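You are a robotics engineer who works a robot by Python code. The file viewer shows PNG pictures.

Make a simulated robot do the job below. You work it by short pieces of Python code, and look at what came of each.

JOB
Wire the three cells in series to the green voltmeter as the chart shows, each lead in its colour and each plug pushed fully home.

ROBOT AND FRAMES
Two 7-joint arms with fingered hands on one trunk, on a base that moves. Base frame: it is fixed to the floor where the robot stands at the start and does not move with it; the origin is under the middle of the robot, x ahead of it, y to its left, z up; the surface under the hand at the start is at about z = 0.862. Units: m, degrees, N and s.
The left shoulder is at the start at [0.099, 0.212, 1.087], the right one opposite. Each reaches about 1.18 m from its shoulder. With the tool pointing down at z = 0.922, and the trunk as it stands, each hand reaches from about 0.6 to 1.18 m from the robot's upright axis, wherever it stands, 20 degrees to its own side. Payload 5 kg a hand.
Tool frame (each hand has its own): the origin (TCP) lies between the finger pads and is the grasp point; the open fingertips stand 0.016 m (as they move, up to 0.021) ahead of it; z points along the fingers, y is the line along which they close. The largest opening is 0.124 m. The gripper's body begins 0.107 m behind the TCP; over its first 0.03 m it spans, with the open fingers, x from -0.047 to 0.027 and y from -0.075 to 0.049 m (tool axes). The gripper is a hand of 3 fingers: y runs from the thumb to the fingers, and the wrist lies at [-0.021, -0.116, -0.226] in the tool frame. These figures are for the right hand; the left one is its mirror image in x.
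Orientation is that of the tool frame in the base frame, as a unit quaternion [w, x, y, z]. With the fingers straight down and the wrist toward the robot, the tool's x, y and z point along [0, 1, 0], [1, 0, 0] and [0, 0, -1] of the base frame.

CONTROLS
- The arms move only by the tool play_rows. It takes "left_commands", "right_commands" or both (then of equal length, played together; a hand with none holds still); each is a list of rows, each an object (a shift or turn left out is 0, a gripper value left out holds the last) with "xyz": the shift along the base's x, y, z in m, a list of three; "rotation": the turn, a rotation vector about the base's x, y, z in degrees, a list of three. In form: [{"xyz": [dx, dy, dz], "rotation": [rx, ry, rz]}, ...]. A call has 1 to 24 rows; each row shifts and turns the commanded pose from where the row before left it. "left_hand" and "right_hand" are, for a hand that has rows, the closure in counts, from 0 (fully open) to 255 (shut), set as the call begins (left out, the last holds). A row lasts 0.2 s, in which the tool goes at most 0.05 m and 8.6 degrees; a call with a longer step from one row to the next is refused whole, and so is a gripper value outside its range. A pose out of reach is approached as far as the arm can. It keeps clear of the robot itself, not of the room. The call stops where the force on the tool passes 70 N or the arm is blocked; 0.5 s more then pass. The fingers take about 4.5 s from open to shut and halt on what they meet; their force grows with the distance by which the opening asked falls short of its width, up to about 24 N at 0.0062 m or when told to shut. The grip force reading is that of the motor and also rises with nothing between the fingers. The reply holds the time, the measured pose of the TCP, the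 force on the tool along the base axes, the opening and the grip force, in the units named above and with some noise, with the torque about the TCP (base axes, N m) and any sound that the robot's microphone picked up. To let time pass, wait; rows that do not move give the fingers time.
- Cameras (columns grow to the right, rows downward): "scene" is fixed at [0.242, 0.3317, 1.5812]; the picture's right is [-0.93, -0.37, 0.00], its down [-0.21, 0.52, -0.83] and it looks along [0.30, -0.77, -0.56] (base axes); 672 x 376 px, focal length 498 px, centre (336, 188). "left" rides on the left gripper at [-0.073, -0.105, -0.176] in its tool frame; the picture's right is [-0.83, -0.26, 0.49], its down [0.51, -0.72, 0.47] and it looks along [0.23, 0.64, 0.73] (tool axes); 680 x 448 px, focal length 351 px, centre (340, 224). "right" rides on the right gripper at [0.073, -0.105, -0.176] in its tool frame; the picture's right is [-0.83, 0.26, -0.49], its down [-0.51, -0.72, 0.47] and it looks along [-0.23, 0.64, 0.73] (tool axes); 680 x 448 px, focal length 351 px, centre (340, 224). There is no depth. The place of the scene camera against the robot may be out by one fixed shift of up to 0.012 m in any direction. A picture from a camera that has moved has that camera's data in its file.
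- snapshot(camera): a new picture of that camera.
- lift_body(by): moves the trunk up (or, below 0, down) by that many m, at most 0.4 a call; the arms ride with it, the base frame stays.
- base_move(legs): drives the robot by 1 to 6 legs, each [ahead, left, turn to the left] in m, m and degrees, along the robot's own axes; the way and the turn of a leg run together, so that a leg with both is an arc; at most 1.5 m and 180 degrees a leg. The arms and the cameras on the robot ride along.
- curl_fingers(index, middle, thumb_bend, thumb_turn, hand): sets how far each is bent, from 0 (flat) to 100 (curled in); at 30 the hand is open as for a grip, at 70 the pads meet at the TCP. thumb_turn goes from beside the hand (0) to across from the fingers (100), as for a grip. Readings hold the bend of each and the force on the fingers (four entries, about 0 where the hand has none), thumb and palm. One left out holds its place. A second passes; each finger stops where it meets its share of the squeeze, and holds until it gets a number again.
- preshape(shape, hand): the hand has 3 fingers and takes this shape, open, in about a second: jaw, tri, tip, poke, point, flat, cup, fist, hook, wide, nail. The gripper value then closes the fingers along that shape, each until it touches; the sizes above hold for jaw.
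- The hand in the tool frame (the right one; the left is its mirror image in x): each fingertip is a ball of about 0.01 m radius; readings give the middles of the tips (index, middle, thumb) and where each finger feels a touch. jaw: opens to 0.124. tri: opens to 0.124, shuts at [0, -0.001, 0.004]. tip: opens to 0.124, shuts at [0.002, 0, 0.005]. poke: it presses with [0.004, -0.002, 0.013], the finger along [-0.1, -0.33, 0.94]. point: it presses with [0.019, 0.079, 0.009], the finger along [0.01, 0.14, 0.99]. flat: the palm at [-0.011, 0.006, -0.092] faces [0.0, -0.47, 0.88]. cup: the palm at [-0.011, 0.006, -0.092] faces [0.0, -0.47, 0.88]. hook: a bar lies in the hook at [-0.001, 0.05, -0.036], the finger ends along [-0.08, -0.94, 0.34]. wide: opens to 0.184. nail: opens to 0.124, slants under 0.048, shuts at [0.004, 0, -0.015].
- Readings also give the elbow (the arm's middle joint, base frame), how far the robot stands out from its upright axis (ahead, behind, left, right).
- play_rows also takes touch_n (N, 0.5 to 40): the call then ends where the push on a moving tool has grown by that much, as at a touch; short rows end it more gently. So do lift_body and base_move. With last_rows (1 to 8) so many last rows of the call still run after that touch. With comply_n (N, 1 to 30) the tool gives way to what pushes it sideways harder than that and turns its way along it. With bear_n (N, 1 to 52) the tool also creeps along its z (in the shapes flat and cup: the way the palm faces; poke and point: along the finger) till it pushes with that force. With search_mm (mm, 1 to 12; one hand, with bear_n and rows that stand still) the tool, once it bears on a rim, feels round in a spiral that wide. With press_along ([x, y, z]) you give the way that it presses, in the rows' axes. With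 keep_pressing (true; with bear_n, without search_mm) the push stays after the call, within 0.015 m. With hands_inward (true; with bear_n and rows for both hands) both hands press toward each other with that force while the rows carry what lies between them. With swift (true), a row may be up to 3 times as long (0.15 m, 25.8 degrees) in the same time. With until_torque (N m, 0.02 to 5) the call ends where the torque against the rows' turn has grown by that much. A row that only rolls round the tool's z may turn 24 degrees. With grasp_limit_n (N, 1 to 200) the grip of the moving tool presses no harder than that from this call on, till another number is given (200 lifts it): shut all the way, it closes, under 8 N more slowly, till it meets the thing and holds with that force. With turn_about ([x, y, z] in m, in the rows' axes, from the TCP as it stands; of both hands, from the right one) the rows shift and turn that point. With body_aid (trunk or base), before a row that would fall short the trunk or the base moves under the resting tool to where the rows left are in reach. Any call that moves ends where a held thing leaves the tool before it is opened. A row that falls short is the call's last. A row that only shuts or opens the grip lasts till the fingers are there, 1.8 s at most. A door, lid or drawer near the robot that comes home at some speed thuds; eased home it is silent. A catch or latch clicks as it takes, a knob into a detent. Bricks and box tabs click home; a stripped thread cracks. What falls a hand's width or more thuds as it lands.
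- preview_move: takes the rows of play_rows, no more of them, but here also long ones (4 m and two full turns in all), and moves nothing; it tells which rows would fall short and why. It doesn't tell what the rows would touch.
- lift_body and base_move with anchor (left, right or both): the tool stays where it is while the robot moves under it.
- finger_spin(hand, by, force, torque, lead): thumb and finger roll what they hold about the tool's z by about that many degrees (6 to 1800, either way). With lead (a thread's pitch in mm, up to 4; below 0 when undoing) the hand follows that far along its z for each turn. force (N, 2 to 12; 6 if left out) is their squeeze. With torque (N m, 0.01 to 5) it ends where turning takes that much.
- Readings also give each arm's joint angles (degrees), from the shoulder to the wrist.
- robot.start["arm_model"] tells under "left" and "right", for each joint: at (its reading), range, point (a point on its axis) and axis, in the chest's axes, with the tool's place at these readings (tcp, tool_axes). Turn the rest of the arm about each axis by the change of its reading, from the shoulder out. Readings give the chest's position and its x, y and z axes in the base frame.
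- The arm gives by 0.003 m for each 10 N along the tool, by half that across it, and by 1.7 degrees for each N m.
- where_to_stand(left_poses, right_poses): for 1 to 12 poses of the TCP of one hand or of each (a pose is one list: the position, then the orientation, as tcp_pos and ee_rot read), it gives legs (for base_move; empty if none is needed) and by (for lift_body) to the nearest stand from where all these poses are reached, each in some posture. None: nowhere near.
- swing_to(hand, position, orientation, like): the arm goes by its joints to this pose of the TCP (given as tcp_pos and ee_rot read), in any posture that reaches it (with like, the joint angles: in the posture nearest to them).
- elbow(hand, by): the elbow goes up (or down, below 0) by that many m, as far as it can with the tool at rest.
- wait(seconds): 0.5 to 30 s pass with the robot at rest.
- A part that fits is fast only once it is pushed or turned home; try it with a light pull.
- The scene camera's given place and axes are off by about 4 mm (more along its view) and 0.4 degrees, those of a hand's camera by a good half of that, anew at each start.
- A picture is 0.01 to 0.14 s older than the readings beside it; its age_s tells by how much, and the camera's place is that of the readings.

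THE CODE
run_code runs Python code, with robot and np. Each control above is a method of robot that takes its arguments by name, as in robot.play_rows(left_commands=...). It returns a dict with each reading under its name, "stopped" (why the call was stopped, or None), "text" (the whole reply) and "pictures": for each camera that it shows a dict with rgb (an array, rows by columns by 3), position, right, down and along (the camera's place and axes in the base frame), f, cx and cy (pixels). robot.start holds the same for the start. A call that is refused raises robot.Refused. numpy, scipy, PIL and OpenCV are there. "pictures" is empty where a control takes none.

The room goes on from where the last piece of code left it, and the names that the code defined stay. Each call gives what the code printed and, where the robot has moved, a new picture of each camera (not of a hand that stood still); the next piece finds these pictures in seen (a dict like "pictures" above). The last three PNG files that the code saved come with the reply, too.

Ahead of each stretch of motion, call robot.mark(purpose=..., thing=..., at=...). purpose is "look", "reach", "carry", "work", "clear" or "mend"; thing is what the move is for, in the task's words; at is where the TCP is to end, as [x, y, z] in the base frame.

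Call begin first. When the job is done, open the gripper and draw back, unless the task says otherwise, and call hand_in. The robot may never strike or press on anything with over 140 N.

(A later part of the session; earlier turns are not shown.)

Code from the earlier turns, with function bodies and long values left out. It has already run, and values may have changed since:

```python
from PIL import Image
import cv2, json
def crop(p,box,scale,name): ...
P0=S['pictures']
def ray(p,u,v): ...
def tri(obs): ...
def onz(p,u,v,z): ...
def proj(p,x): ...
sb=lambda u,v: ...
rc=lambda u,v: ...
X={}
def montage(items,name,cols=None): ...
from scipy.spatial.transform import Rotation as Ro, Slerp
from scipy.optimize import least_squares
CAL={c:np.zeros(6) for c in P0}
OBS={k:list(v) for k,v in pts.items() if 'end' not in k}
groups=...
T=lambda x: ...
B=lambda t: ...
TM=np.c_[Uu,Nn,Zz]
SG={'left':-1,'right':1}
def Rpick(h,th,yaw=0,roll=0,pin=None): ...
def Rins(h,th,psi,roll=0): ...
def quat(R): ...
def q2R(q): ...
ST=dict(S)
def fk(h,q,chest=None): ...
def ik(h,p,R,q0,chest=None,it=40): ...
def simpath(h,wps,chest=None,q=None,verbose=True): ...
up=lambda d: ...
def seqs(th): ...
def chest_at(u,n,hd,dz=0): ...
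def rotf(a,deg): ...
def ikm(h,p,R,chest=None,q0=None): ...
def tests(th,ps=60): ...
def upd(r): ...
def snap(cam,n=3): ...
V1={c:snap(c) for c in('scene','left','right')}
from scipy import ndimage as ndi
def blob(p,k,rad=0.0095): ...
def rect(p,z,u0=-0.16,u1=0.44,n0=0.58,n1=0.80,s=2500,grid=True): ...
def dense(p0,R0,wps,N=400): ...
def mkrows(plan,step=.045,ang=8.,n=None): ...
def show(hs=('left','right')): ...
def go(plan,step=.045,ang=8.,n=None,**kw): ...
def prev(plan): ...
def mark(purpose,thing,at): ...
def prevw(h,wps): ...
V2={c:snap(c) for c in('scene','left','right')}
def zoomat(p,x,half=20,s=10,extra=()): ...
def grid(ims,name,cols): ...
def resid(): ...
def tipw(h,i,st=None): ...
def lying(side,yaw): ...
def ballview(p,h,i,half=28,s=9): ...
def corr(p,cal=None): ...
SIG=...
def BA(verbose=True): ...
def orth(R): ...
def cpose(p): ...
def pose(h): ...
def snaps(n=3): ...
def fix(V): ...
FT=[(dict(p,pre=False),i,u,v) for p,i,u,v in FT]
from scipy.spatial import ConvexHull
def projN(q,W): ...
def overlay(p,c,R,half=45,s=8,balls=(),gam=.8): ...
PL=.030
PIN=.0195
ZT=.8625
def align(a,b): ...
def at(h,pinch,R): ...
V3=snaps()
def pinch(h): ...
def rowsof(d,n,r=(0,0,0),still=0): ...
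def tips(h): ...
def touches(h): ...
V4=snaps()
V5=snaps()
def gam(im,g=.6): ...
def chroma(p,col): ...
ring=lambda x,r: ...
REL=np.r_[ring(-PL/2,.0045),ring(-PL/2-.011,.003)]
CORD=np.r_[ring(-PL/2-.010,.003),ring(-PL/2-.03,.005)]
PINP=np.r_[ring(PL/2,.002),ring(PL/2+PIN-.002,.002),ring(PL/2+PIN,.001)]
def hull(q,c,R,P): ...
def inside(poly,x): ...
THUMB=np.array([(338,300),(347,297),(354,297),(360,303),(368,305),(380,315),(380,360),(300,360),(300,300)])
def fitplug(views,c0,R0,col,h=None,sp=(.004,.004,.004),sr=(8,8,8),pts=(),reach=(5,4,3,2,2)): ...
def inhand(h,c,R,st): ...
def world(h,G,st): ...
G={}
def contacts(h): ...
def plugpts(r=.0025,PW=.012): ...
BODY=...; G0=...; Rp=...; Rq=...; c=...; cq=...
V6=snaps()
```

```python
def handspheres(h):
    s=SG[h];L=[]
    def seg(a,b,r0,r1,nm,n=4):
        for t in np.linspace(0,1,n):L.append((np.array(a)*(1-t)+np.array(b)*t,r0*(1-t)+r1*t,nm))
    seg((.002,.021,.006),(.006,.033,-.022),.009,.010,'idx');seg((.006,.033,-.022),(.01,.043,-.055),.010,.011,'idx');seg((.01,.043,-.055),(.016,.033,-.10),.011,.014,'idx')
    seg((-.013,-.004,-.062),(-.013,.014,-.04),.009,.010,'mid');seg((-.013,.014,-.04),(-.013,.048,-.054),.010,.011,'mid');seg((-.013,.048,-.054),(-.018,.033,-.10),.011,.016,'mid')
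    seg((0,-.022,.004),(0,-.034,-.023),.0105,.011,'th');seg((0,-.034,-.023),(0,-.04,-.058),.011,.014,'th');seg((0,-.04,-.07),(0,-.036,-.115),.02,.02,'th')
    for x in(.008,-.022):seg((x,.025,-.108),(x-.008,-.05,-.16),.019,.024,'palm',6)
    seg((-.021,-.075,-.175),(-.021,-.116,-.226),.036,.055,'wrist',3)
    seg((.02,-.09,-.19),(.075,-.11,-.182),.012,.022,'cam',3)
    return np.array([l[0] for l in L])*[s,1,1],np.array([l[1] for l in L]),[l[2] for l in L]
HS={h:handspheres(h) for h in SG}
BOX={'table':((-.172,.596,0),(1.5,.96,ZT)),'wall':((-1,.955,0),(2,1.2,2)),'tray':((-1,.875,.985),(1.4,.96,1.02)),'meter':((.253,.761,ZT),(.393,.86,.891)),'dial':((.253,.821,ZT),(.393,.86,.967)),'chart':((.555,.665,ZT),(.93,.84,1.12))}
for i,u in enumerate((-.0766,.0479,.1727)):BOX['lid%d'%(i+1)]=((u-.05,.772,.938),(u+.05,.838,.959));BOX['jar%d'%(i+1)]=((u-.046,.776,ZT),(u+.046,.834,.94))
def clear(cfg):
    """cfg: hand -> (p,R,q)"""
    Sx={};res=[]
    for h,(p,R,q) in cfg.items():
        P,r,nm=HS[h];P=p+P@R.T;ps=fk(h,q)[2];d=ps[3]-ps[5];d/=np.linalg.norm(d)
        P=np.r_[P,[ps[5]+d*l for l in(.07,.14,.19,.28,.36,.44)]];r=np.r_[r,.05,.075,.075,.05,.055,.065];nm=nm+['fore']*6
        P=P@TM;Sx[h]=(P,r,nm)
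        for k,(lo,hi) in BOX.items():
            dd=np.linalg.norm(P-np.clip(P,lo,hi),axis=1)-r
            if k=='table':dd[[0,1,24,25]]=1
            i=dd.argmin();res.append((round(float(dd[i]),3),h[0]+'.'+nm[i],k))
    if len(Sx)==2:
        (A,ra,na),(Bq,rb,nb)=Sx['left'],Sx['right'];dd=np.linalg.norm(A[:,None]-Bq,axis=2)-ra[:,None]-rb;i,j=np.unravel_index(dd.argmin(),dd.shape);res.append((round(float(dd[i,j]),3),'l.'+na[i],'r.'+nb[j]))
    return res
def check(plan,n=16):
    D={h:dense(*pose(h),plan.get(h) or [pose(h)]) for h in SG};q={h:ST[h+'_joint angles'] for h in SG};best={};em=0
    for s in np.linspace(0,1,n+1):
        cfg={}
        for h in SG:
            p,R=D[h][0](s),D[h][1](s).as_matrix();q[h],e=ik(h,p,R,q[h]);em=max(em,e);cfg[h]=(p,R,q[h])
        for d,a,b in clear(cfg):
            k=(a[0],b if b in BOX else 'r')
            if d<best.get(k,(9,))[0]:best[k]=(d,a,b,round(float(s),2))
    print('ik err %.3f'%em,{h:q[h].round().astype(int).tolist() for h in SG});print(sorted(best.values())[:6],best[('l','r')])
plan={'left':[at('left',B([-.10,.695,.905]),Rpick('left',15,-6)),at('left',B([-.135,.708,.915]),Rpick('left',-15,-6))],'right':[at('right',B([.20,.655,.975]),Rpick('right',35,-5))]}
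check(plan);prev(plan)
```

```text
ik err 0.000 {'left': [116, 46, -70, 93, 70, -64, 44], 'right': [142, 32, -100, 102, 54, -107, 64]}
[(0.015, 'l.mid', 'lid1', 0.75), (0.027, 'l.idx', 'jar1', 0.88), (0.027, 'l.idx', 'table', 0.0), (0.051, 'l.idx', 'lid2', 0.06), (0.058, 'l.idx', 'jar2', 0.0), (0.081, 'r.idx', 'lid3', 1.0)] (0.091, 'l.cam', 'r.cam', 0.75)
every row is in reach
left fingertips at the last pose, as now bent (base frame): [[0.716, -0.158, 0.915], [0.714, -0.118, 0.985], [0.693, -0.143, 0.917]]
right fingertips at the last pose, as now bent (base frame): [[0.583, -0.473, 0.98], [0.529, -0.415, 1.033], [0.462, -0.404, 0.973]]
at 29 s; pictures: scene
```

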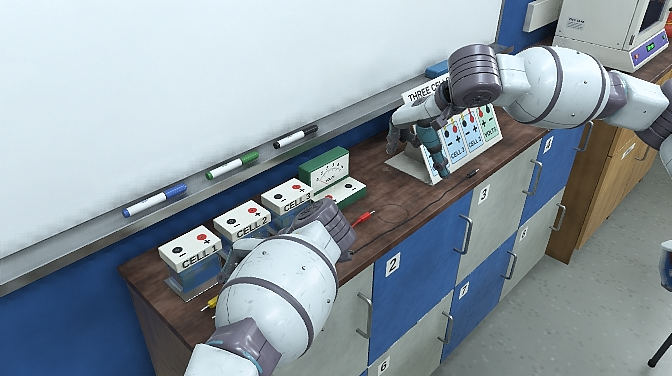

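```python
mark('carry','front yellow lead',plan['left'][-1][0])
go(plan,n=17,right_hand=207,grasp_limit_n=200)
V7=snaps()
G['left']=fitplug([V7['left']],*G['left'],'y','left',sp=(.0007,.002,.003),sr=(8,8,4));contacts('left')
grid([overlay(V7['left'],*world('left',G['left'],V7['left']['st']),40,9),overlay(V7['scene'],*world('left',G['left'],V7['left']['st']),40,9)],'a.png',2)
Image.fromarray(rect(V7['right'],.867,-.05,.25,.59,.77,4500)).save('b.png')
```

```text
t 33.4 stopped: None
left tcp [-0.1373  0.7077  0.9208] F [ 0.7  0.2 -0.6] w 0.0061 gf 10.6 [11.5, 0.0, 0.1, 0.0, 11.4, 0.0] 
  tips [[-0.0029, 0.0144, 0.0066], [0.0133, -0.0017, -0.0713], [0.0001, -0.013, 0.0031]] q [115.2, 45.6, -69.4, 93.1, 68.9, -64.4, 44.4] elbow [-0.47  0.23  1.03]
right tcp [0.2003 0.6541 0.9794] F [0.1 0.7 0.1] w 0.0215 gf 0.1 [0.0, 0.0, 0.1, 0.0, 0.0, 0.0] 
  tips [[0.0022, 0.0202, 0.0053], [-0.0134, -0.0041, -0.0559], [0.0002, -0.0207, 0.0032]] q [143.6, 31.9, -102.8, 102.4, 55.6, -105.6, 65.0] elbow [0.49 0.38 1.21]
['left_touch: [[-0.0023, 0.0077, 0.0046], -, [-0.0001, -0.0054, 0.0041]]', "left joints allow a turn about the tool's z of: [140.0, -170.0]", "right joints allow a turn about the tool's z of: [80.0, -170.0]"]
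left 17 rows; off [ 0.0005 -0.0003 -0.0001] [0.3 0.  0.1]
right 17 rows; off [-0.001  -0.0009  0.0001] [0.3 0.  0.1]
fit: edges [30] med 0.2 d [ 0.     -0.0002 -0.0004] [ 2.6  0.3 -0.6] sd [0.0007 0.0007 0.0007] [4.6 3.1 3.2]
 contact in plug frame [-0.003  -0.0051  0.0068]
 contact in plug frame [-0.0029  0.0082  0.0072]
 axis in tool [0.7467 0.0879 0.6593] centre [-0.0037  0.0022  0.0116]
at 34 s; pictures: scene, right, left, a.png, b.png
```

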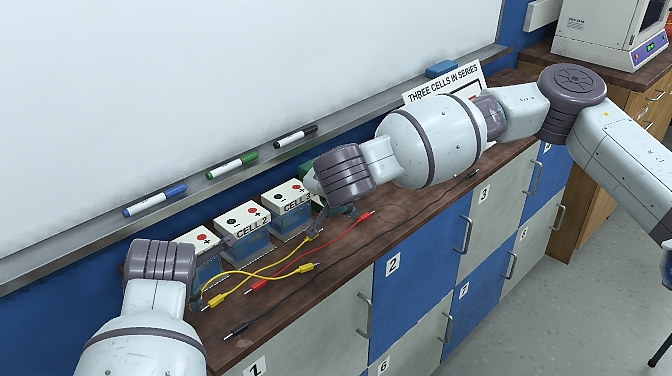

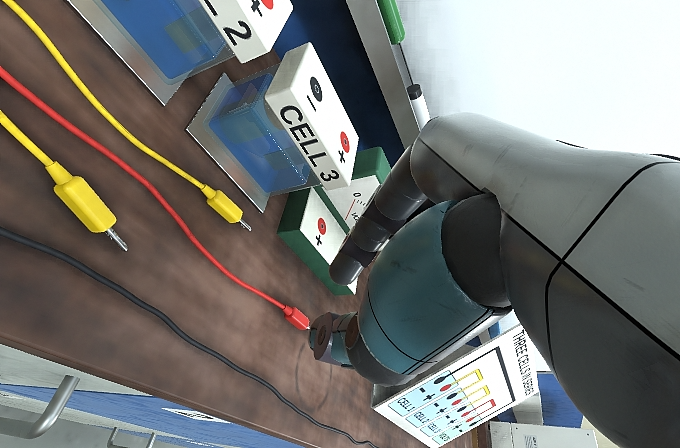

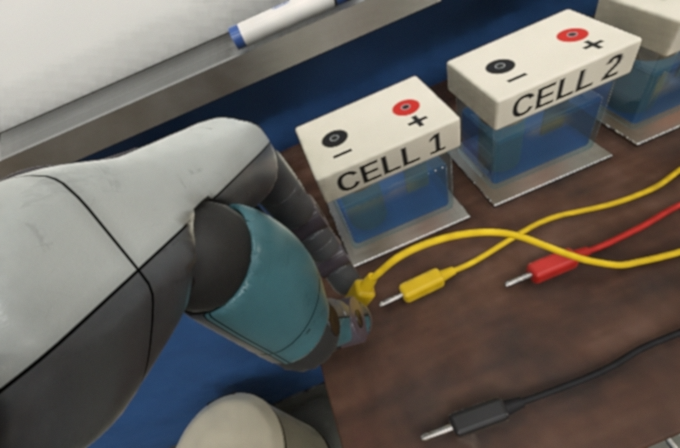

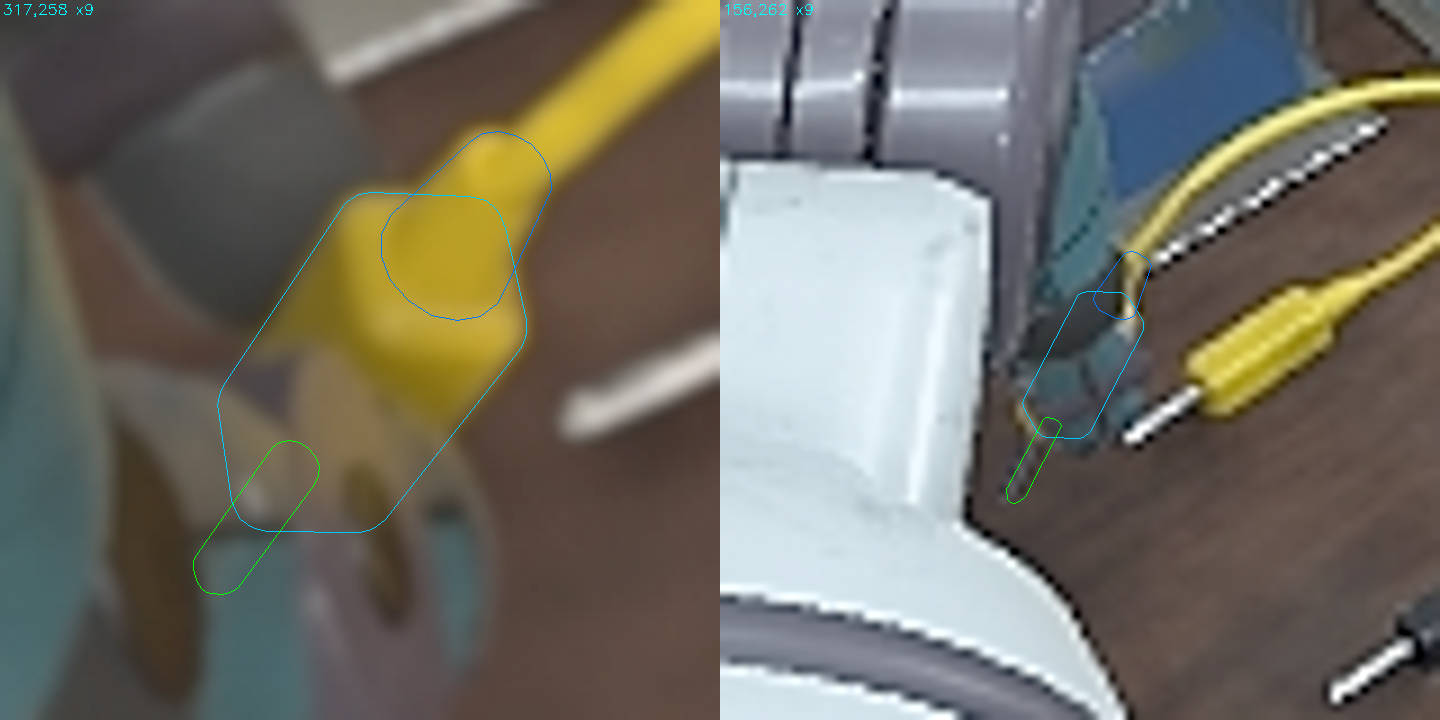

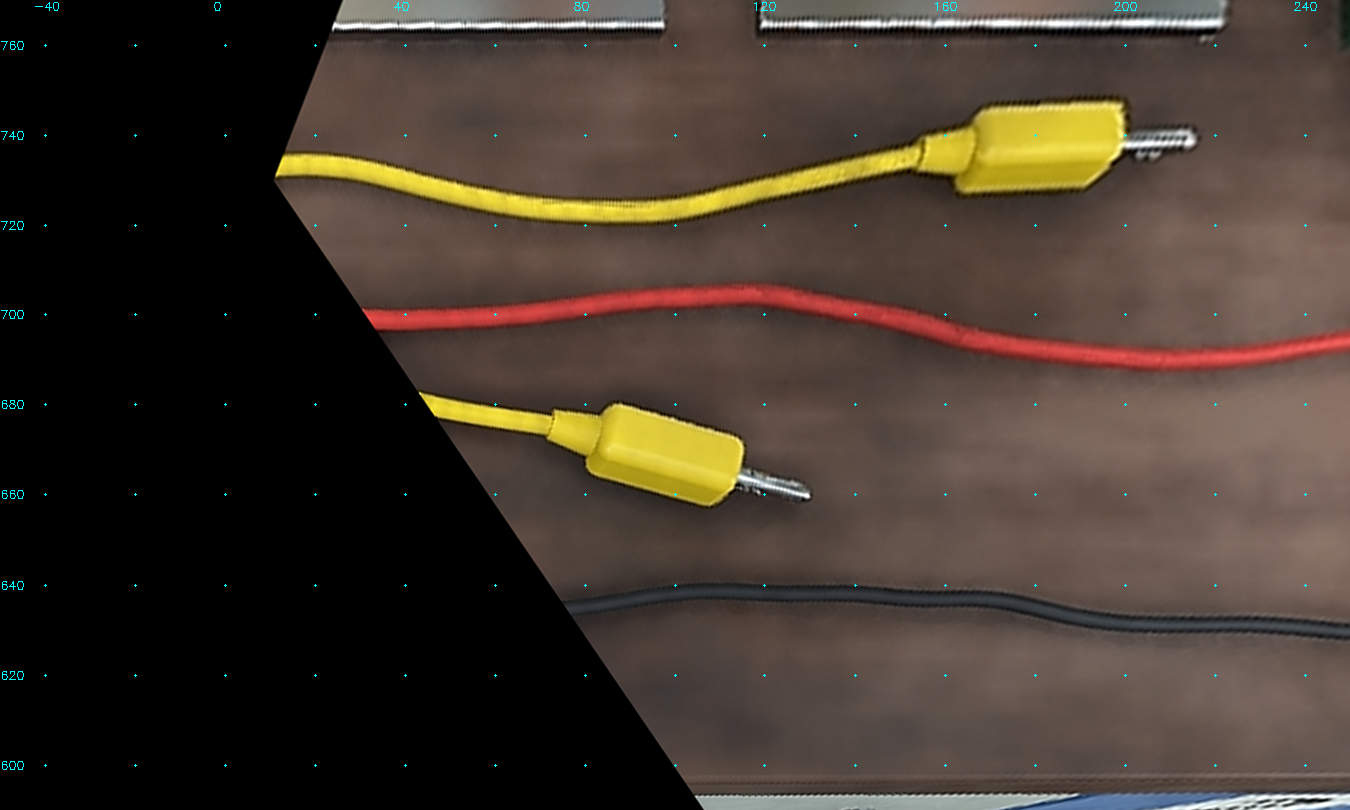

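```python
for cam,ks in(('left',['c1-','c1+','c2-','c2+']),('right',['c3-','c3+','m+'])):
    for k in ks:
        b=blob(V7[cam],k);print(cam,k,b,b-proj(corr(V7[cam]),X[k]));OBS[k].append((V7[cam],*b))
ZT=.862;ZS=.0007;BA()
for k in groups['sock']+groups['ms']+['y1a tip','rb tip']:print(k,T(X[k]),[tuple((proj(corr(p),X[k])-[u,v]).round(1).tolist()) for p,u,v in OBS[k]])
cq,Rq=fitplug([V7['right'],V7['scene']],B([.096,.668,.868]),lying('right',-14),'y',sp=(.004,.004,.0005),sr=(4,1,5));print(T(cq),T(Rq[:,0]))
yaw=np.degrees(np.arctan2(*T(Rq[:,0])[1::-1]));g=cq-Rq[:,0]*.003;g[2]=ZT+.012
for th in(40,50):
    plan={'right':[at('right',g+up(.03),Rpick('right',th,yaw,-2)),at('right',g,Rpick('right',th,yaw,-2))]};check(plan,8);prev(plan)
grid([overlay(V7['right'],cq,Rq,70,6)],'a.png',1)
crop(gam(V7['right']['rgb'],.7),(290,230,400,380),7,'b.png')
```

```text
left c1- [334.7629 138.7465] [1.1389 1.2435]
left c1+ [406.1322 107.7068] [0.9183 1.5068]
left c2- [500.389   66.5397] [0.7807 1.8299]
left c2+ [572.7545  35.1626] [0.2088 2.3453]
right c3- [316.1521  89.1949] [-1.1535 -2.4347]
right c3+ [344.858  142.5096] [-0.881  -1.6909]
right m+ [321.9112 226.4699] [ 0.551  -0.6866]
cost 37.45181020990801 286 [ 0.4731  2.0824  0.8736 -1.4141 -0.1846 -0.711  -0.1591  1.3273 -0.643  -0.3655 -0.543  -0.2655 -0.6818 -0.5891  0.3659 -0.2907]
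scene [-0.0001 -0.0034 -0.0094] [ 0.0831 -0.1053 -0.5019]
right [0.0023 0.0012 0.0074] [ 0.2389 -0.1778 -0.0908]
left [-0.0029 -0.0013  0.0046] [-0.1025 -0.3264  0.2245]
odo [-0.     -0.0009 -0.0005] [0.0028 0.0184 0.0458]
c1- [-0.103   0.8053  0.9578] [(0.4, 0.0), (0.3, 0.4), (-0.3, 0.2), (-0.0, 0.0)]
c1+ [-0.0492  0.8056  0.9578] [(0.3, 0.0), (0.3, 0.3), (-0.4, 0.3), (0.0, -0.1)]
c2- [0.0211 0.8061 0.9577] [(0.2, 0.0), (0.0, 0.1), (0.2, 0.1), (-0.1, -0.0)]
c2+ [0.0749 0.8064 0.9576] [(0.0, -0.1), (-0.1, -0.0), (0.1, 0.2), (-0.1, -0.2)]
c3- [0.1455 0.8074 0.9577] [(-0.2, 0.1), (0.1, -0.3), (-0.3, -0.0), (-0.0, 0.6)]
c3+ [0.1998 0.8075 0.9576] [(-0.0, -0.1), (0.0, -0.1), (-0.1, 0.0), (0.1, -0.5), (0.0, 0.5)]
m+ [0.2881 0.7936 0.8906] [(-0.1, 0.1), (0.4, 0.1), (0.1, -0.0), (-0.3, -0.2), (0.2, -0.2), (-0.5, 0.2)]
m- [0.3582 0.794  0.8906] [(-0.1, 0.3), (0.2, 0.1), (0.2, -0.0), (-0.6, -0.1), (0.1, -0.2)]
y1a tip [-0.1204  0.722   0.8685] [(-0.1, 0.6), (0.3, -0.3), (0.7, 0.0)]
rb tip [0.3502 0.6987 0.8684] [(-0.1, -0.3), (0.1, 1.0), (0.1, -0.4), (-0.0, 0.0), (-0.4, -0.3)]
fit: edges [115, 20] med 0.26 d [ 0.0017 -0.0009  0.0036] [-16.9   0.1  -1.6] sd [0.0003 0.0007 0.0012] [2.3 1.  0.8]
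[0.0975 0.6667 0.8716] [ 0.963  -0.2694  0.0021]
ik err 0.000 {'left': [115, 45, -69, 93, 69, -64, 45], 'right': [137, 13, -110, 84, 61, -109, 74]}
[(-0.023, 'l.cam', 'r.wrist', 0.75), (0.014, 'r.idx', 'table', 1.0), (0.018, 'l.idx', 'lid1', 0.0), (0.028, 'l.idx', 'jar1', 0.0), (0.038, 'r.idx', 'lid2', 1.0), (0.043, 'r.idx', 'jar2', 1.0)] (-0.023, 'l.cam', 'r.wrist', 0.75)
every row is in reach
right fingertips at the last pose, as now bent (base frame): [[0.594, -0.362, 0.875], [0.591, -0.323, 0.93], [0.561, -0.334, 0.876]]
ik err 0.000 {'left': [115, 45, -69, 93, 69, -64, 45], 'right': [138, 8, -114, 79, 62, -113, 69]}
[(-0.034, 'l.cam', 'r.wrist', 0.62), (0.012, 'r.idx', 'table', 1.0), (0.018, 'l.idx', 'lid1', 0.0), (0.028, 'l.idx', 'jar1', 0.0), (0.036, 'r.idx', 'lid2', 0.88), (0.04, 'r.idx', 'jar2', 1.0)] (-0.034, 'l.cam', 'r.wrist', 0.62)
right hand would fall short: row 2 (row 2: the arm would meet the other arm; short by 0.016 m and 2.0 degrees; another posture of the arm reaches the last pose; with body_aid the robot looks for a place from which the rows are in reach)
right fingertips at the last pose, as now bent (base frame): [[0.594, -0.362, 0.875], [0.597, -0.316, 0.924], [0.561, -0.334, 0.876]]
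at 34 s; pictures: scene, a.png, b.png
```

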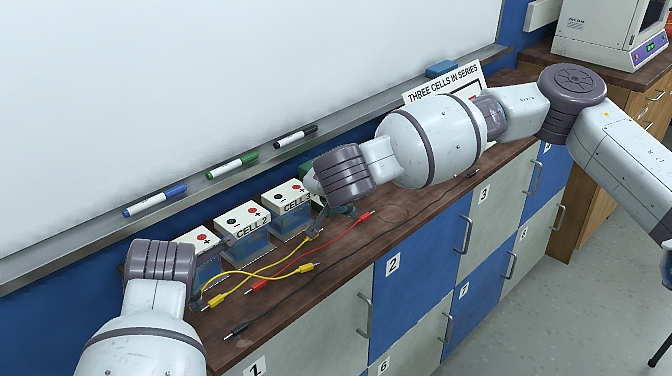

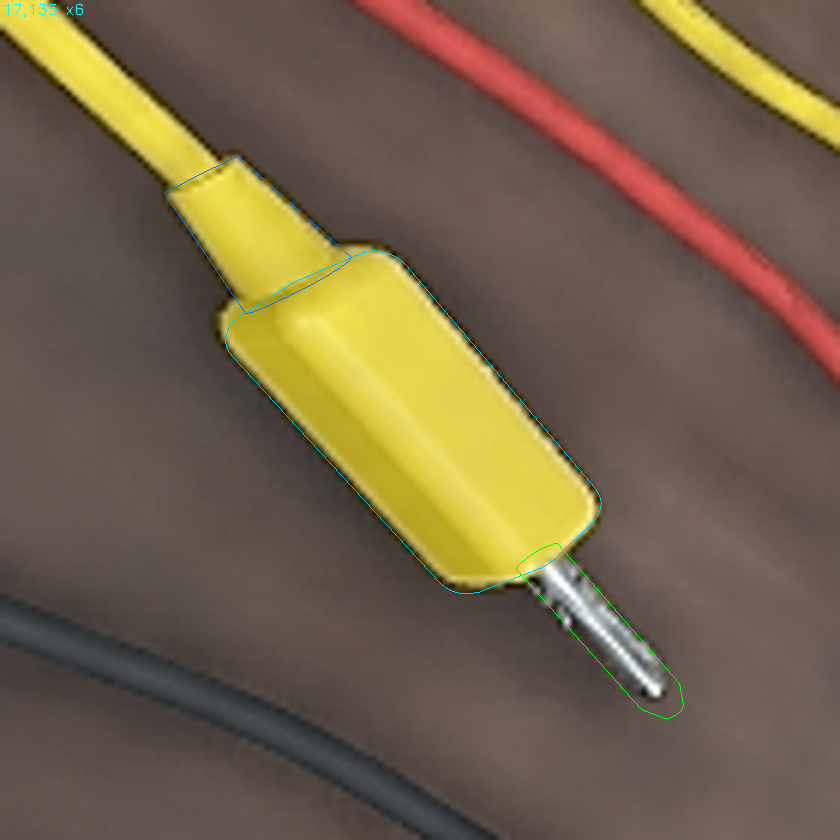

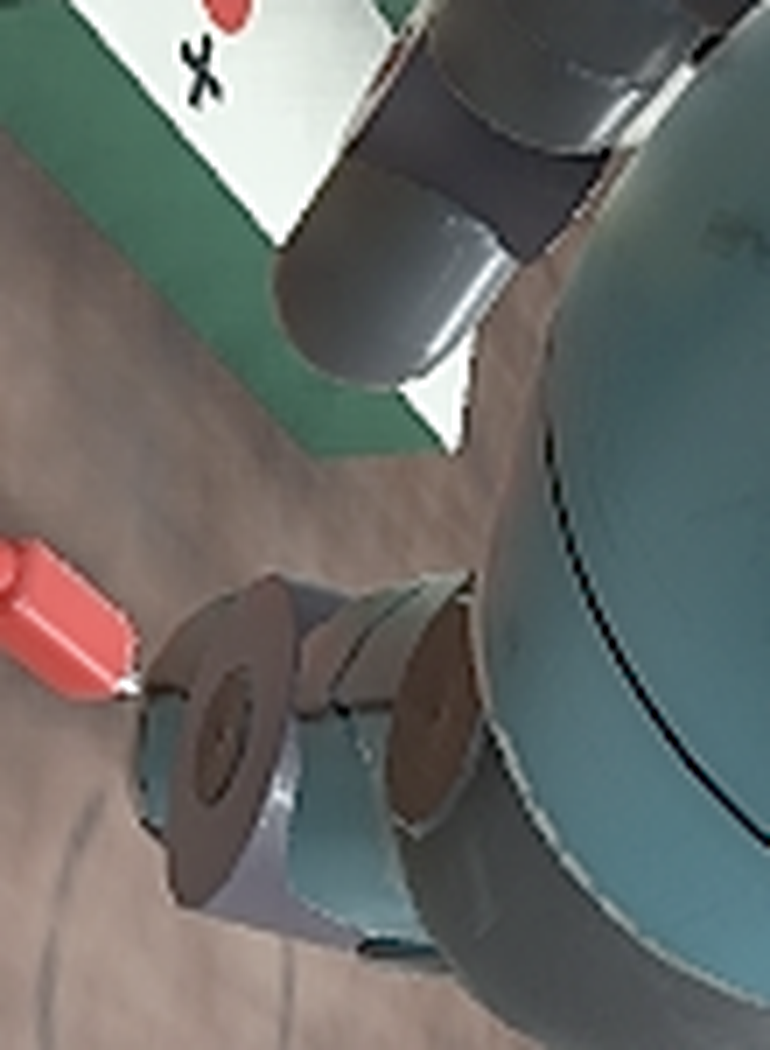

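```python
plan={'left':[at('left',B([-.112,.703,.918]),Rpick('left',-48,0))],'right':[at('right',g+up(.03),Rpick('right',45,yaw,-2))]}
check(plan,10);prev(plan)
```

```text
ik err 0.000 {'left': [103, 49, -60, 93, 85, -46, 51], 'right': [140, 11, -111, 81, 63, -112, 70]}
[(0.018, 'l.idx', 'lid1', 0.0), (0.028, 'l.idx', 'jar1', 0.0), (0.03, 'l.th', 'r.cam', 1.0), (0.038, 'r.idx', 'lid2', 1.0), (0.043, 'r.idx', 'table', 1.0), (0.044, 'r.idx', 'jar2', 1.0)] (0.03, 'l.th', 'r.cam', 1.0)
every row is in reach
left fingertips at the last pose, as now bent (base frame): [[0.704, -0.176, 0.919], [0.711, -0.107, 0.959], [0.68, -0.163, 0.92]]
right fingertips at the last pose, as now bent (base frame): [[0.594, -0.362, 0.905], [0.594, -0.319, 0.957], [0.561, -0.334, 0.906]]
at 34 s; pictures: scene
```

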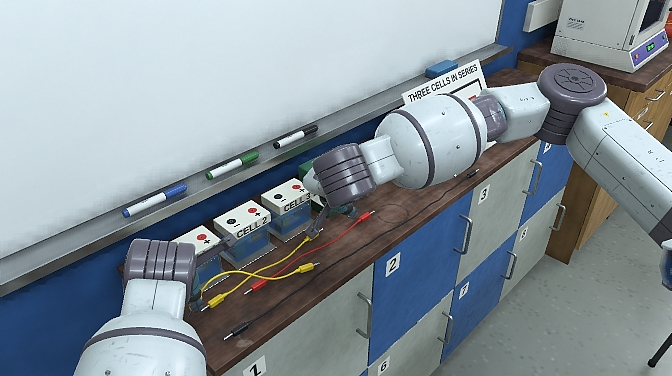

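```python
plan['left']=[at('left',B([-.116,.703,.916]),Rpick('left',-48,0))]
mark('reach','right plug of the front yellow lead',g)
go(plan,step=.03,ang=6)
V8=snaps()
Image.fromarray(rect(V8['right'],.867,.02,.2,.61,.73,6000)).save('b.png')
grid([overlay(V8['left'],*world('left',G['left'],V8['left']['st']),40,9),overlay(V8['scene'],*world('left',G['left'],V8['left']['st']),40,9)],'a.png',2)
```

```text
t 35.9 stopped: None
left tcp [-0.1216  0.7011  0.9188] F [ 0.2 -0.3 -0.2] w 0.0055 gf 10.1 [10.6, 0.0, 0.0, 0.0, 10.5, 0.1] 
  tips [[-0.0029, 0.0144, 0.0066], [0.0133, -0.0017, -0.0713], [-0.0009, -0.0125, 0.0028]] q [103.2, 50.1, -60.4, 92.7, 86.2, -46.0, 50.2] elbow [-0.5   0.19  0.98]
right tcp [0.0948 0.6676 0.9085] F [ 0.1 -0.5  0.3] w 0.0215 gf 0.0 [0.0, 0.0, 0.0, 0.1, 0.1, 0.0] 
  tips [[0.0022, 0.0202, 0.0053], [-0.0134, -0.0041, -0.0559], [0.0002, -0.0207, 0.0032]] q [142.9, 9.5, -115.6, 81.2, 67.2, -109.0, 71.5] elbow [0.31 0.42 1.21]
['left_touch: [[-0.0025, 0.0081, 0.0044], -, [-0.001, -0.0044, 0.004]]', "left joints allow a turn about the tool's z of: [140.0, -170.0]", "right joints allow a turn about the tool's z of: [40.0, -140.0]"]
left 8 rows; off [-0.0003 -0.0002  0.0001] [-0.1  0.1 -0. ]
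right 8 rows; off [ 0.0003 -0.0002  0.0001] [-0.2 -0.1 -0.3]
at 36 s; pictures: scene, right, left, b.png, a.png
```

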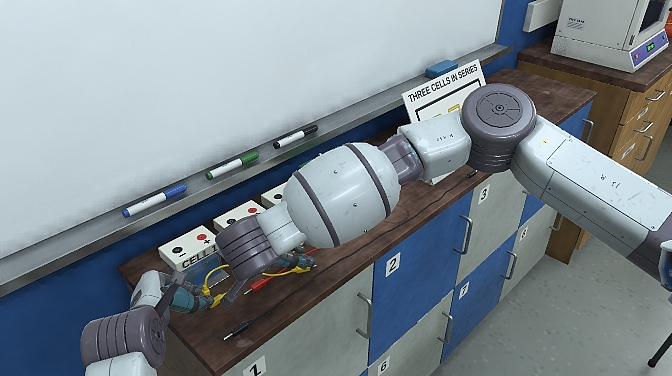

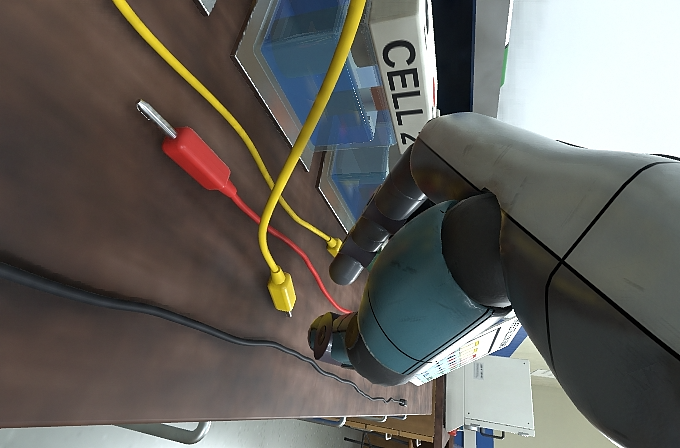

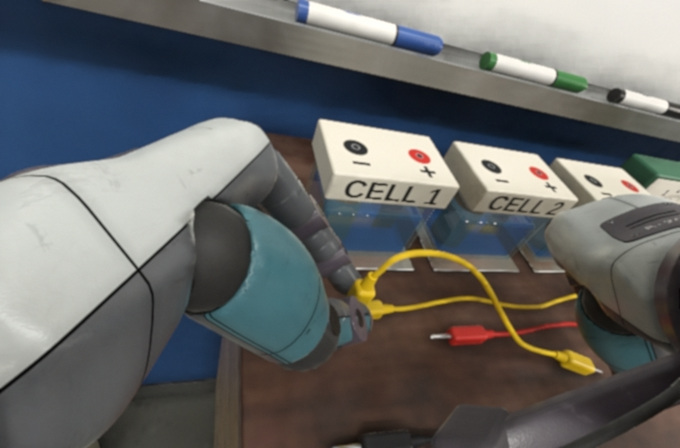

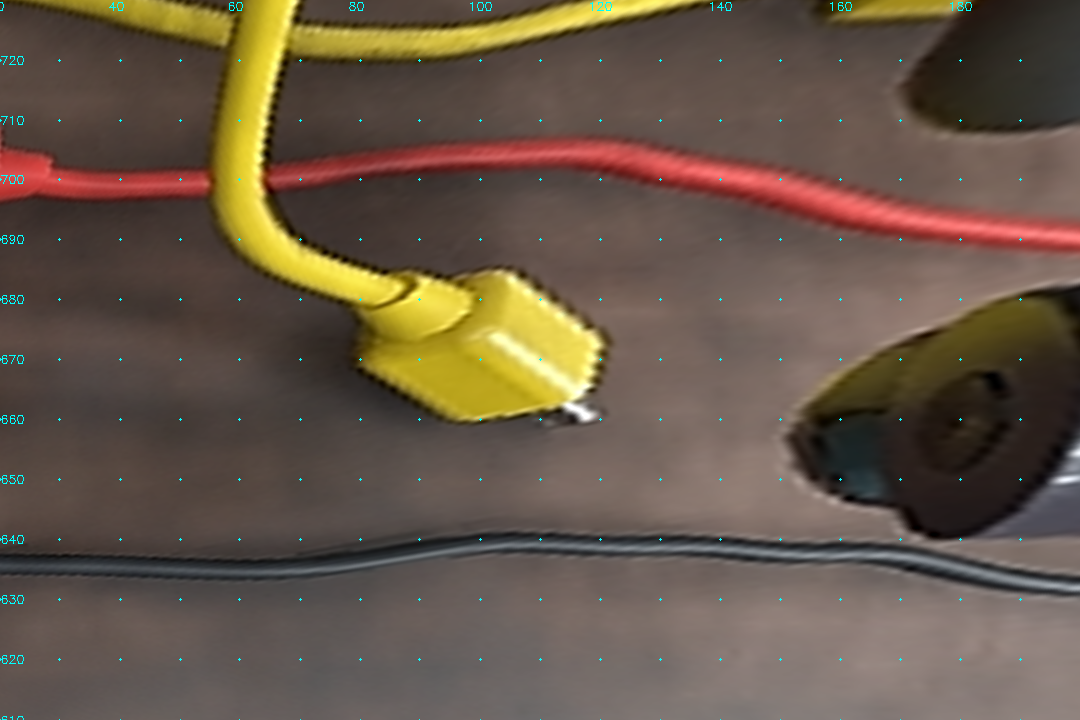

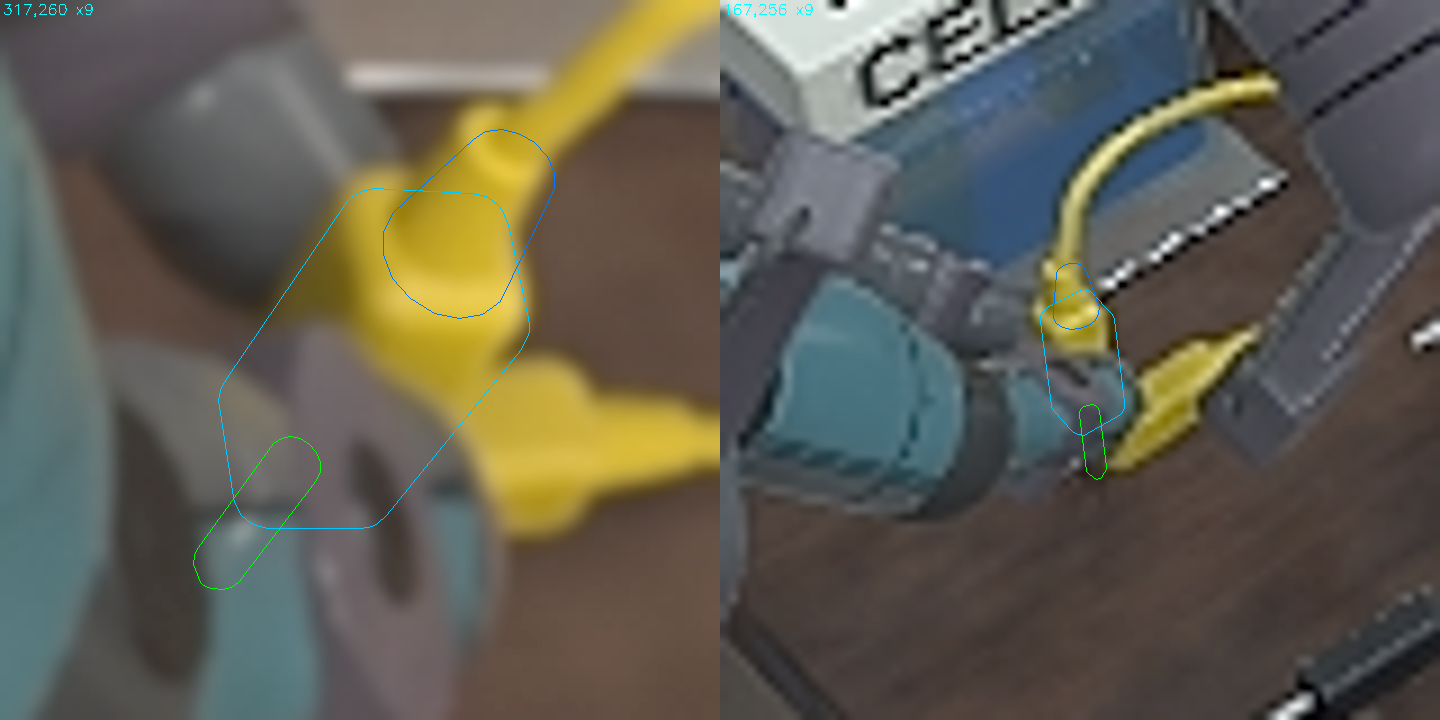

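```python
for k in('c1-','c1+','c2-','c2+','c3-','c3+'):
    b=blob(V8['left'],k);print(k,b,b-proj(corr(V8['left']),X[k]));OBS[k].append((V8['left'],*b))
OBS['ra tip']+=[(V8['right'],137.5,101),(V8['left'],430.5,337.5),(V7['left'],505.5,285)]
for c in CAL:
    if len(CAL[c])==6:CAL[c]=np.r_[CAL[c],0];SIG[c]=np.r_[SIG[c],.006]
def corr(p,cal=None):
    cal=cal or CAL;e=cal[p['cam']]
    R=orth(np.c_[p['right'],p['down'],p['along']])
    q=dict(p);o=p['position']+R@e[:3];R2=R@Ro.from_rotvec(e[3:6]).as_matrix();q['f']=p['f']*(1+e[6])
    if p.get('pre'):
        O=Ro.from_rotvec(cal['odo'][3:6]).as_matrix();o=O@o+cal['odo'][:3];R2=O@R2
    q['position']=o;q['right'],q['down'],q['along']=R2.T;return q
BA();print({c:CAL[c][6] for c in CAL})
for k in groups['sock']+groups['ms']+['ra tip','rb tip']:print(k,T(X[k]),[tuple((proj(corr(p),X[k])-[u,v]).round(1).tolist()) for p,u,v in OBS[k]])
PIN=.018;BODY=plugpts(.0025,.0118);PINP=np.r_[ring(PL/2,.002),ring(PL/2+PIN-.002,.002),ring(PL/2+PIN,.001)]
def fitplug(views,c0,R0,col,h=None,sp=(.004,.004,.004),sr=(8,8,8),pts=(),reach=(5,4,3,2,2)):
    def W(p,c,R):
        if h is None:return c,R
        st=p['st'];Q=q2R(st[h+'_ee_rot']);return st[h+'_tcp_pos']+Q@c,Q@R
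    un=lambda x:(c0+R0@x[:3],R0@Ro.from_rotvec(x[3:]).as_matrix())
    x=np.zeros(6);Qs=[corr(p) for p in views];Ch=[chroma(p,col) for p in views];Qp=[corr(t[0]) for t in pts]
    for rc in ((0,) if pts else ())+tuple(reach):
        M=[]
        for p,q,ch in zip(views,Qs,Ch):
            c,R=W(p,*un(x));H=[hull(q,c,R,P) for P in(BODY,REL,CORD,PINP)];occ=list(p.get('occ',[]))
            if p['cam']==h:occ.append(THUMB if h=='left' else THUMB*[-1,1]+[684,-2])
            m=[]
            for k in((0,1) if rc else ()):
                uv,P=H[k];uv=np.r_[uv,uv[:1]];P=np.r_[P,P[:1]];L=np.r_[0,np.cumsum(np.linalg.norm(np.diff(uv,axis=0),axis=1))]
                for l in np.arange(0,L[-1],1.5):
                    i=min(np.searchsorted(L,l,'right')-1,len(L)-2);t=(l-L[i])/(L[i+1]-L[i]);a=uv[i]+t*(uv[i+1]-uv[i]);e=(uv[i+1]-uv[i])/(L[i+1]-L[i]);nv=np.array([e[1],-e[0]])
                    if any(inside(H[j][0],a)>-1.5 for j in range(4) if j!=k) or any(inside(o,a)>0 for o in occ):continue
                    ss=np.arange(-rc-1,rc+1.01,.25);w=a+ss[:,None]*nv-.5;v=ndi.map_coordinates(ch,[w[:,1],w[:,0]],order=1)
                    gr=v[:-8]-v[8:];j=gr.argmax()
                    if gr[j]<(14 if col!='k' else 8) or j in(0,len(gr)-1):continue
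                    m.append(np.r_[P[i]+t*(P[i+1]-P[i]),a+ss[j+4]*nv,nv])
            M.append(np.array(m).reshape(-1,7))
        def f(x):
            r=[x[:3]/sp,np.degrees(x[3:])/sr]
            for p,q,m in zip(views,Qs,M):
                c,R=W(p,*un(x));e=((projN(q,c+m[:,:3]@R.T)-m[:,3:5])*m[:,5:]).sum(1);r.append(e/(1+e*e)**.25/1.2)
            for (p,xx,u,v),q in zip(pts,Qp):
                c,R=W(p,*un(x));r.append((proj(q,c+R[:,0]*xx)-[u,v])/.6)
            return np.concatenate(r)
        s=least_squares(f,x,x_scale=[.001]*3+[.03]*3);x=s.x
    sd=np.sqrt(np.diag(np.linalg.pinv(s.jac.T@s.jac)))
    print('fit: edges',[len(m) for m in M],'med',np.median(abs(s.fun)).round(2),'d',x[:3],np.degrees(x[3:]).round(1),'sd',sd[:3],np.degrees(sd[3:]).round(1),'pts',(s.fun[len(s.fun)-2*len(pts):]*.6).round(1))
    return un(x)
TIP=PL/2+PIN;END=-PL/2-.011
cq,Rq=fitplug([V8['right'],V8['left']],B([.088,.670,.868]),lying('right',-17),'y',sp=(.008,.004,.002),sr=(15,6,6),pts=[(V8['right'],TIP,290.5,316.5),(V8['left'],TIP,603,372.5),(V8['right'],END,274.5,271)]);print(T(cq),T(Rq[:,0]),T(Rq[:,2]))
grid([overlay(V8['right'],cq,Rq,36,10),overlay(V8['left'],cq,Rq,36,10)],'a.png',2)
```

```text
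c1- [355.6551 147.5669] [-0.648   0.3971]
c1+ [419.5084 156.5821] [-0.6533  0.4582]
c2- [491.453  166.6899] [-0.3604  0.5872]
c2+ [538.9144 173.4152] [-0.255   0.6314]
c3- [593.4218 181.0818] [0.1207 1.1771]
c3+ [630.1158 186.3769] [-0.2126  1.0946]
Traceback (most recent call last):
  File "code31", line 14, in <module>
    BA();print({c:CAL[c][6] for c in CAL})
    ~~^^
  File "code17", line 35, in BA
    s=least_squares(f,x0,x_scale=0.001,loss='soft_l1');cal,Y=un(s.x);CAL.update(cal);X.update(Y)
  File "code17", line 26, in f
    for c in cams:r+=list(cal[c]/SIG[c])
                          ~~~~~~^~~~~~~
ValueError: operands could not be broadcast together with shapes (6,) (7,)
at 36 s; pictures: none, as the robot has not moved
```

```python
def BA():
    names=list(OBS);cams=list(CAL);nc=7*len(cams)
    x0=np.r_[np.concatenate([CAL[c] for c in cams]),np.concatenate([X[k] for k in names])]
    def un(x):return {c:x[7*i:7*i+7] for i,c in enumerate(cams)},{k:x[nc+3*i:nc+3+3*i] for i,k in enumerate(names)}
    tw=[tipw(p['cam'],i,p['st']) for p,i,u,v in FT]
    def f(x):
        cal,Y=un(x);r=[];cache={}
        def C(p):
            if id(p) not in cache:cache[id(p)]=corr(p,cal)
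            return cache[id(p)]
        for c in cams:r+=list(cal[c]/SIG[c])
        for k in names:
            s=0.35 if k in groups['sock']+groups['ms'] else 0.7
            for p,u,v in OBS[k]:r+=list((proj(C(p),Y[k])-[u,v])/s)
        for g,ks in groups.items():
            z=np.array([Y[k][2] for k in ks]);r+=list((z-z.mean())/0.0002)
        r.append((np.mean([Y[k][2] for k in groups['tips']])-ZT-0.006)/ZS)
        for (p,i,u,v),w in zip(FT,tw):r+=list((proj(C(p),w)-[u,v])/1.2)
        return np.array(r)
    s=least_squares(f,x0,x_scale=0.001,loss='soft_l1');cal,Y=un(s.x);CAL.update(cal);X.update(Y)
    print('cost',s.cost,len(s.fun),(s.fun[-2*len(FT):]*1.2).round(1))
    for c in cams:print(c,CAL[c][:3],np.degrees(CAL[c][3:6]),round(CAL[c][6],4))
BA()
for k in groups['sock']+groups['ms']+['ra tip','rb tip']:print(k,T(X[k]),[tuple((proj(corr(p),X[k])-[u,v]).round(1).tolist()) for p,u,v in OBS[k]])
PIN=.018;BODY=plugpts(.0025,.0118);PINP=np.r_[ring(PL/2,.002),ring(PL/2+PIN-.002,.002),ring(PL/2+PIN,.001)]
def fitplug(views,c0,R0,col,h=None,sp=(.004,.004,.004),sr=(8,8,8),pts=(),reach=(5,4,3,2,2)):
    def W(p,c,R):
        if h is None:return c,R
        st=p['st'];Q=q2R(st[h+'_ee_rot']);return st[h+'_tcp_pos']+Q@c,Q@R
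    un=lambda x:(c0+R0@x[:3],R0@Ro.from_rotvec(x[3:]).as_matrix())
    x=np.zeros(6);Qs=[corr(p) for p in views];Ch=[chroma(p,col) for p in views];Qp=[corr(t[0]) for t in pts]
    for rc in ((0,) if pts else ())+tuple(reach):
        M=[]
        for p,q,ch in zip(views,Qs,Ch):
            c,R=W(p,*un(x));H=[hull(q,c,R,P) for P in(BODY,REL,CORD,PINP)];occ=list(p.get('occ',[]))
            if p['cam']==h:occ.append(THUMB if h=='left' else THUMB*[-1,1]+[684,-2])
            m=[]
            for k in((0,1) if rc else ()):
                uv,P=H[k];uv=np.r_[uv,uv[:1]];P=np.r_[P,P[:1]];L=np.r_[0,np.cumsum(np.linalg.norm(np.diff(uv,axis=0),axis=1))]
                for l in np.arange(0,L[-1],1.5):
                    i=min(np.searchsorted(L,l,'right')-1,len(L)-2);t=(l-L[i])/(L[i+1]-L[i]);a=uv[i]+t*(uv[i+1]-uv[i]);e=(uv[i+1]-uv[i])/(L[i+1]-L[i]);nv=np.array([e[1],-e[0]])
                    if any(inside(H[j][0],a)>-1.5 for j in range(4) if j!=k) or any(inside(o,a)>0 for o in occ):continue
                    ss=np.arange(-rc-1,rc+1.01,.25);w=a+ss[:,None]*nv-.5;v=ndi.map_coordinates(ch,[w[:,1],w[:,0]],order=1)
                    gr=v[:-8]-v[8:];j=gr.argmax()
                    if gr[j]<(14 if col!='k' else 8) or j in(0,len(gr)-1):continue
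                    m.append(np.r_[P[i]+t*(P[i+1]-P[i]),a+ss[j+4]*nv,nv])
            M.append(np.array(m).reshape(-1,7))
        def f(x):
            r=[x[:3]/sp,np.degrees(x[3:])/sr]
            for p,q,m in zip(views,Qs,M):
                c,R=W(p,*un(x));e=((projN(q,c+m[:,:3]@R.T)-m[:,3:5])*m[:,5:]).sum(1);r.append(e/(1+e*e)**.25/1.2)
            for (p,xx,u,v),q in zip(pts,Qp):
                c,R=W(p,*un(x));r.append((proj(q,c+R[:,0]*xx)-[u,v])/.6)
            return np.concatenate(r)
        s=least_squares(f,x,x_scale=[.001]*3+[.03]*3);x=s.x
    sd=np.sqrt(np.diag(np.linalg.pinv(s.jac.T@s.jac)))
    print('fit: edges',[len(m) for m in M],'med',np.median(abs(s.fun)).round(2),'d',x[:3],np.degrees(x[3:]).round(1),'sd',sd[:3],np.degrees(sd[3:]).round(1),'pts',(s.fun[len(s.fun)-2*len(pts):]*.6).round(1))
    return un(x)
TIP=PL/2+PIN;END=-PL/2-.011
cq,Rq=fitplug([V8['right'],V8['left']],B([.088,.670,.868]),lying('right',-17),'y',sp=(.008,.004,.002),sr=(15,6,6),pts=[(V8['right'],TIP,290.5,316.5),(V8['left'],TIP,603,372.5),(V8['right'],END,274.5,271)]);print(T(cq),T(Rq[:,0]),T(Rq[:,2]))
grid([overlay(V8['right'],cq,Rq,36,10),overlay(V8['left'],cq,Rq,36,10)],'a.png',2)
```

```text
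cost 41.56802175956759 308 [-0.3  2.7  0.1 -1.  -0.9 -0.3 -0.9  1.8 -0.4 -0.6 -0.3 -0.5 -0.5 -0.9  0.6 -0.5]
scene [-0.0005 -0.0041 -0.0062] [ 0.0528 -0.0672 -0.5296] -0.0028
right [0.0016 0.001  0.0104] [ 0.1594 -0.0546 -0.0872] -0.0073
left [-0.0026 -0.0017  0.0053] [-0.1165 -0.2768  0.2088] -0.0002
odo [-0.0001 -0.0012 -0.0006] [0.0044 0.0182 0.0695] -0.0
c1- [-0.1026  0.8059  0.9574] [(0.3, 0.0), (0.4, 0.3), (-0.4, 0.1), (-0.2, 0.1), (0.2, 0.0)]
c1+ [-0.0487  0.8061  0.9573] [(0.2, 0.0), (0.5, 0.2), (-0.4, 0.3), (-0.1, -0.0), (0.2, -0.1)]
c2- [0.0217 0.8064 0.9574] [(0.1, 0.1), (0.1, 0.1), (0.1, 0.1), (-0.1, 0.1), (0.0, -0.1)]
c2+ [0.0755 0.8067 0.9573] [(-0.0, -0.1), (-0.0, 0.0), (0.0, 0.2), (0.1, -0.0), (-0.1, -0.2)]
c3- [0.1463 0.8073 0.9574] [(-0.0, 0.1), (0.0, -0.1), (-0.2, 0.2), (-0.0, 0.8), (-0.1, -0.4)]
c3+ [0.2005 0.8076 0.9573] [(0.0, -0.1), (-0.0, 0.1), (0.0, 0.2), (0.0, -0.5), (-0.1, 0.6), (-0.0, -0.5)]
m+ [0.2887 0.7937 0.8905] [(-0.2, 0.1), (0.4, 0.0), (0.1, 0.1), (-0.3, -0.2), (0.3, -0.2), (-0.5, 0.2)]
m- [0.3588 0.7941 0.8905] [(-0.1, 0.2), (0.1, -0.0), (0.2, 0.1), (-0.5, -0.0), (0.2, -0.2)]
ra tip [-0.0353  0.6997  0.8684] [(0.2, -0.2), (-0.2, -0.6), (0.2, -0.9), (-0.1, 0.0), (0.0, -0.3), (-0.1, 0.6)]
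rb tip [0.3507 0.6988 0.8684] [(-0.1, -0.3), (0.0, 0.9), (0.2, -0.5), (0.0, 0.2), (-0.3, -0.3)]
fit: edges [52, 46] med 0.25 d [0.0047 0.0008 0.0028] [-3.6 12.3  3.5] sd [0.0009 0.0006 0.0006] [4.  0.4 0.7] pts [ 0.  -0.3 -0.5 -0.1  0.4 -0.8]
[0.0928 0.6694 0.8708] [ 0.9483 -0.2331 -0.2154] [0.2224 0.0042 0.9749]
at 36 s; pictures: a.png
```

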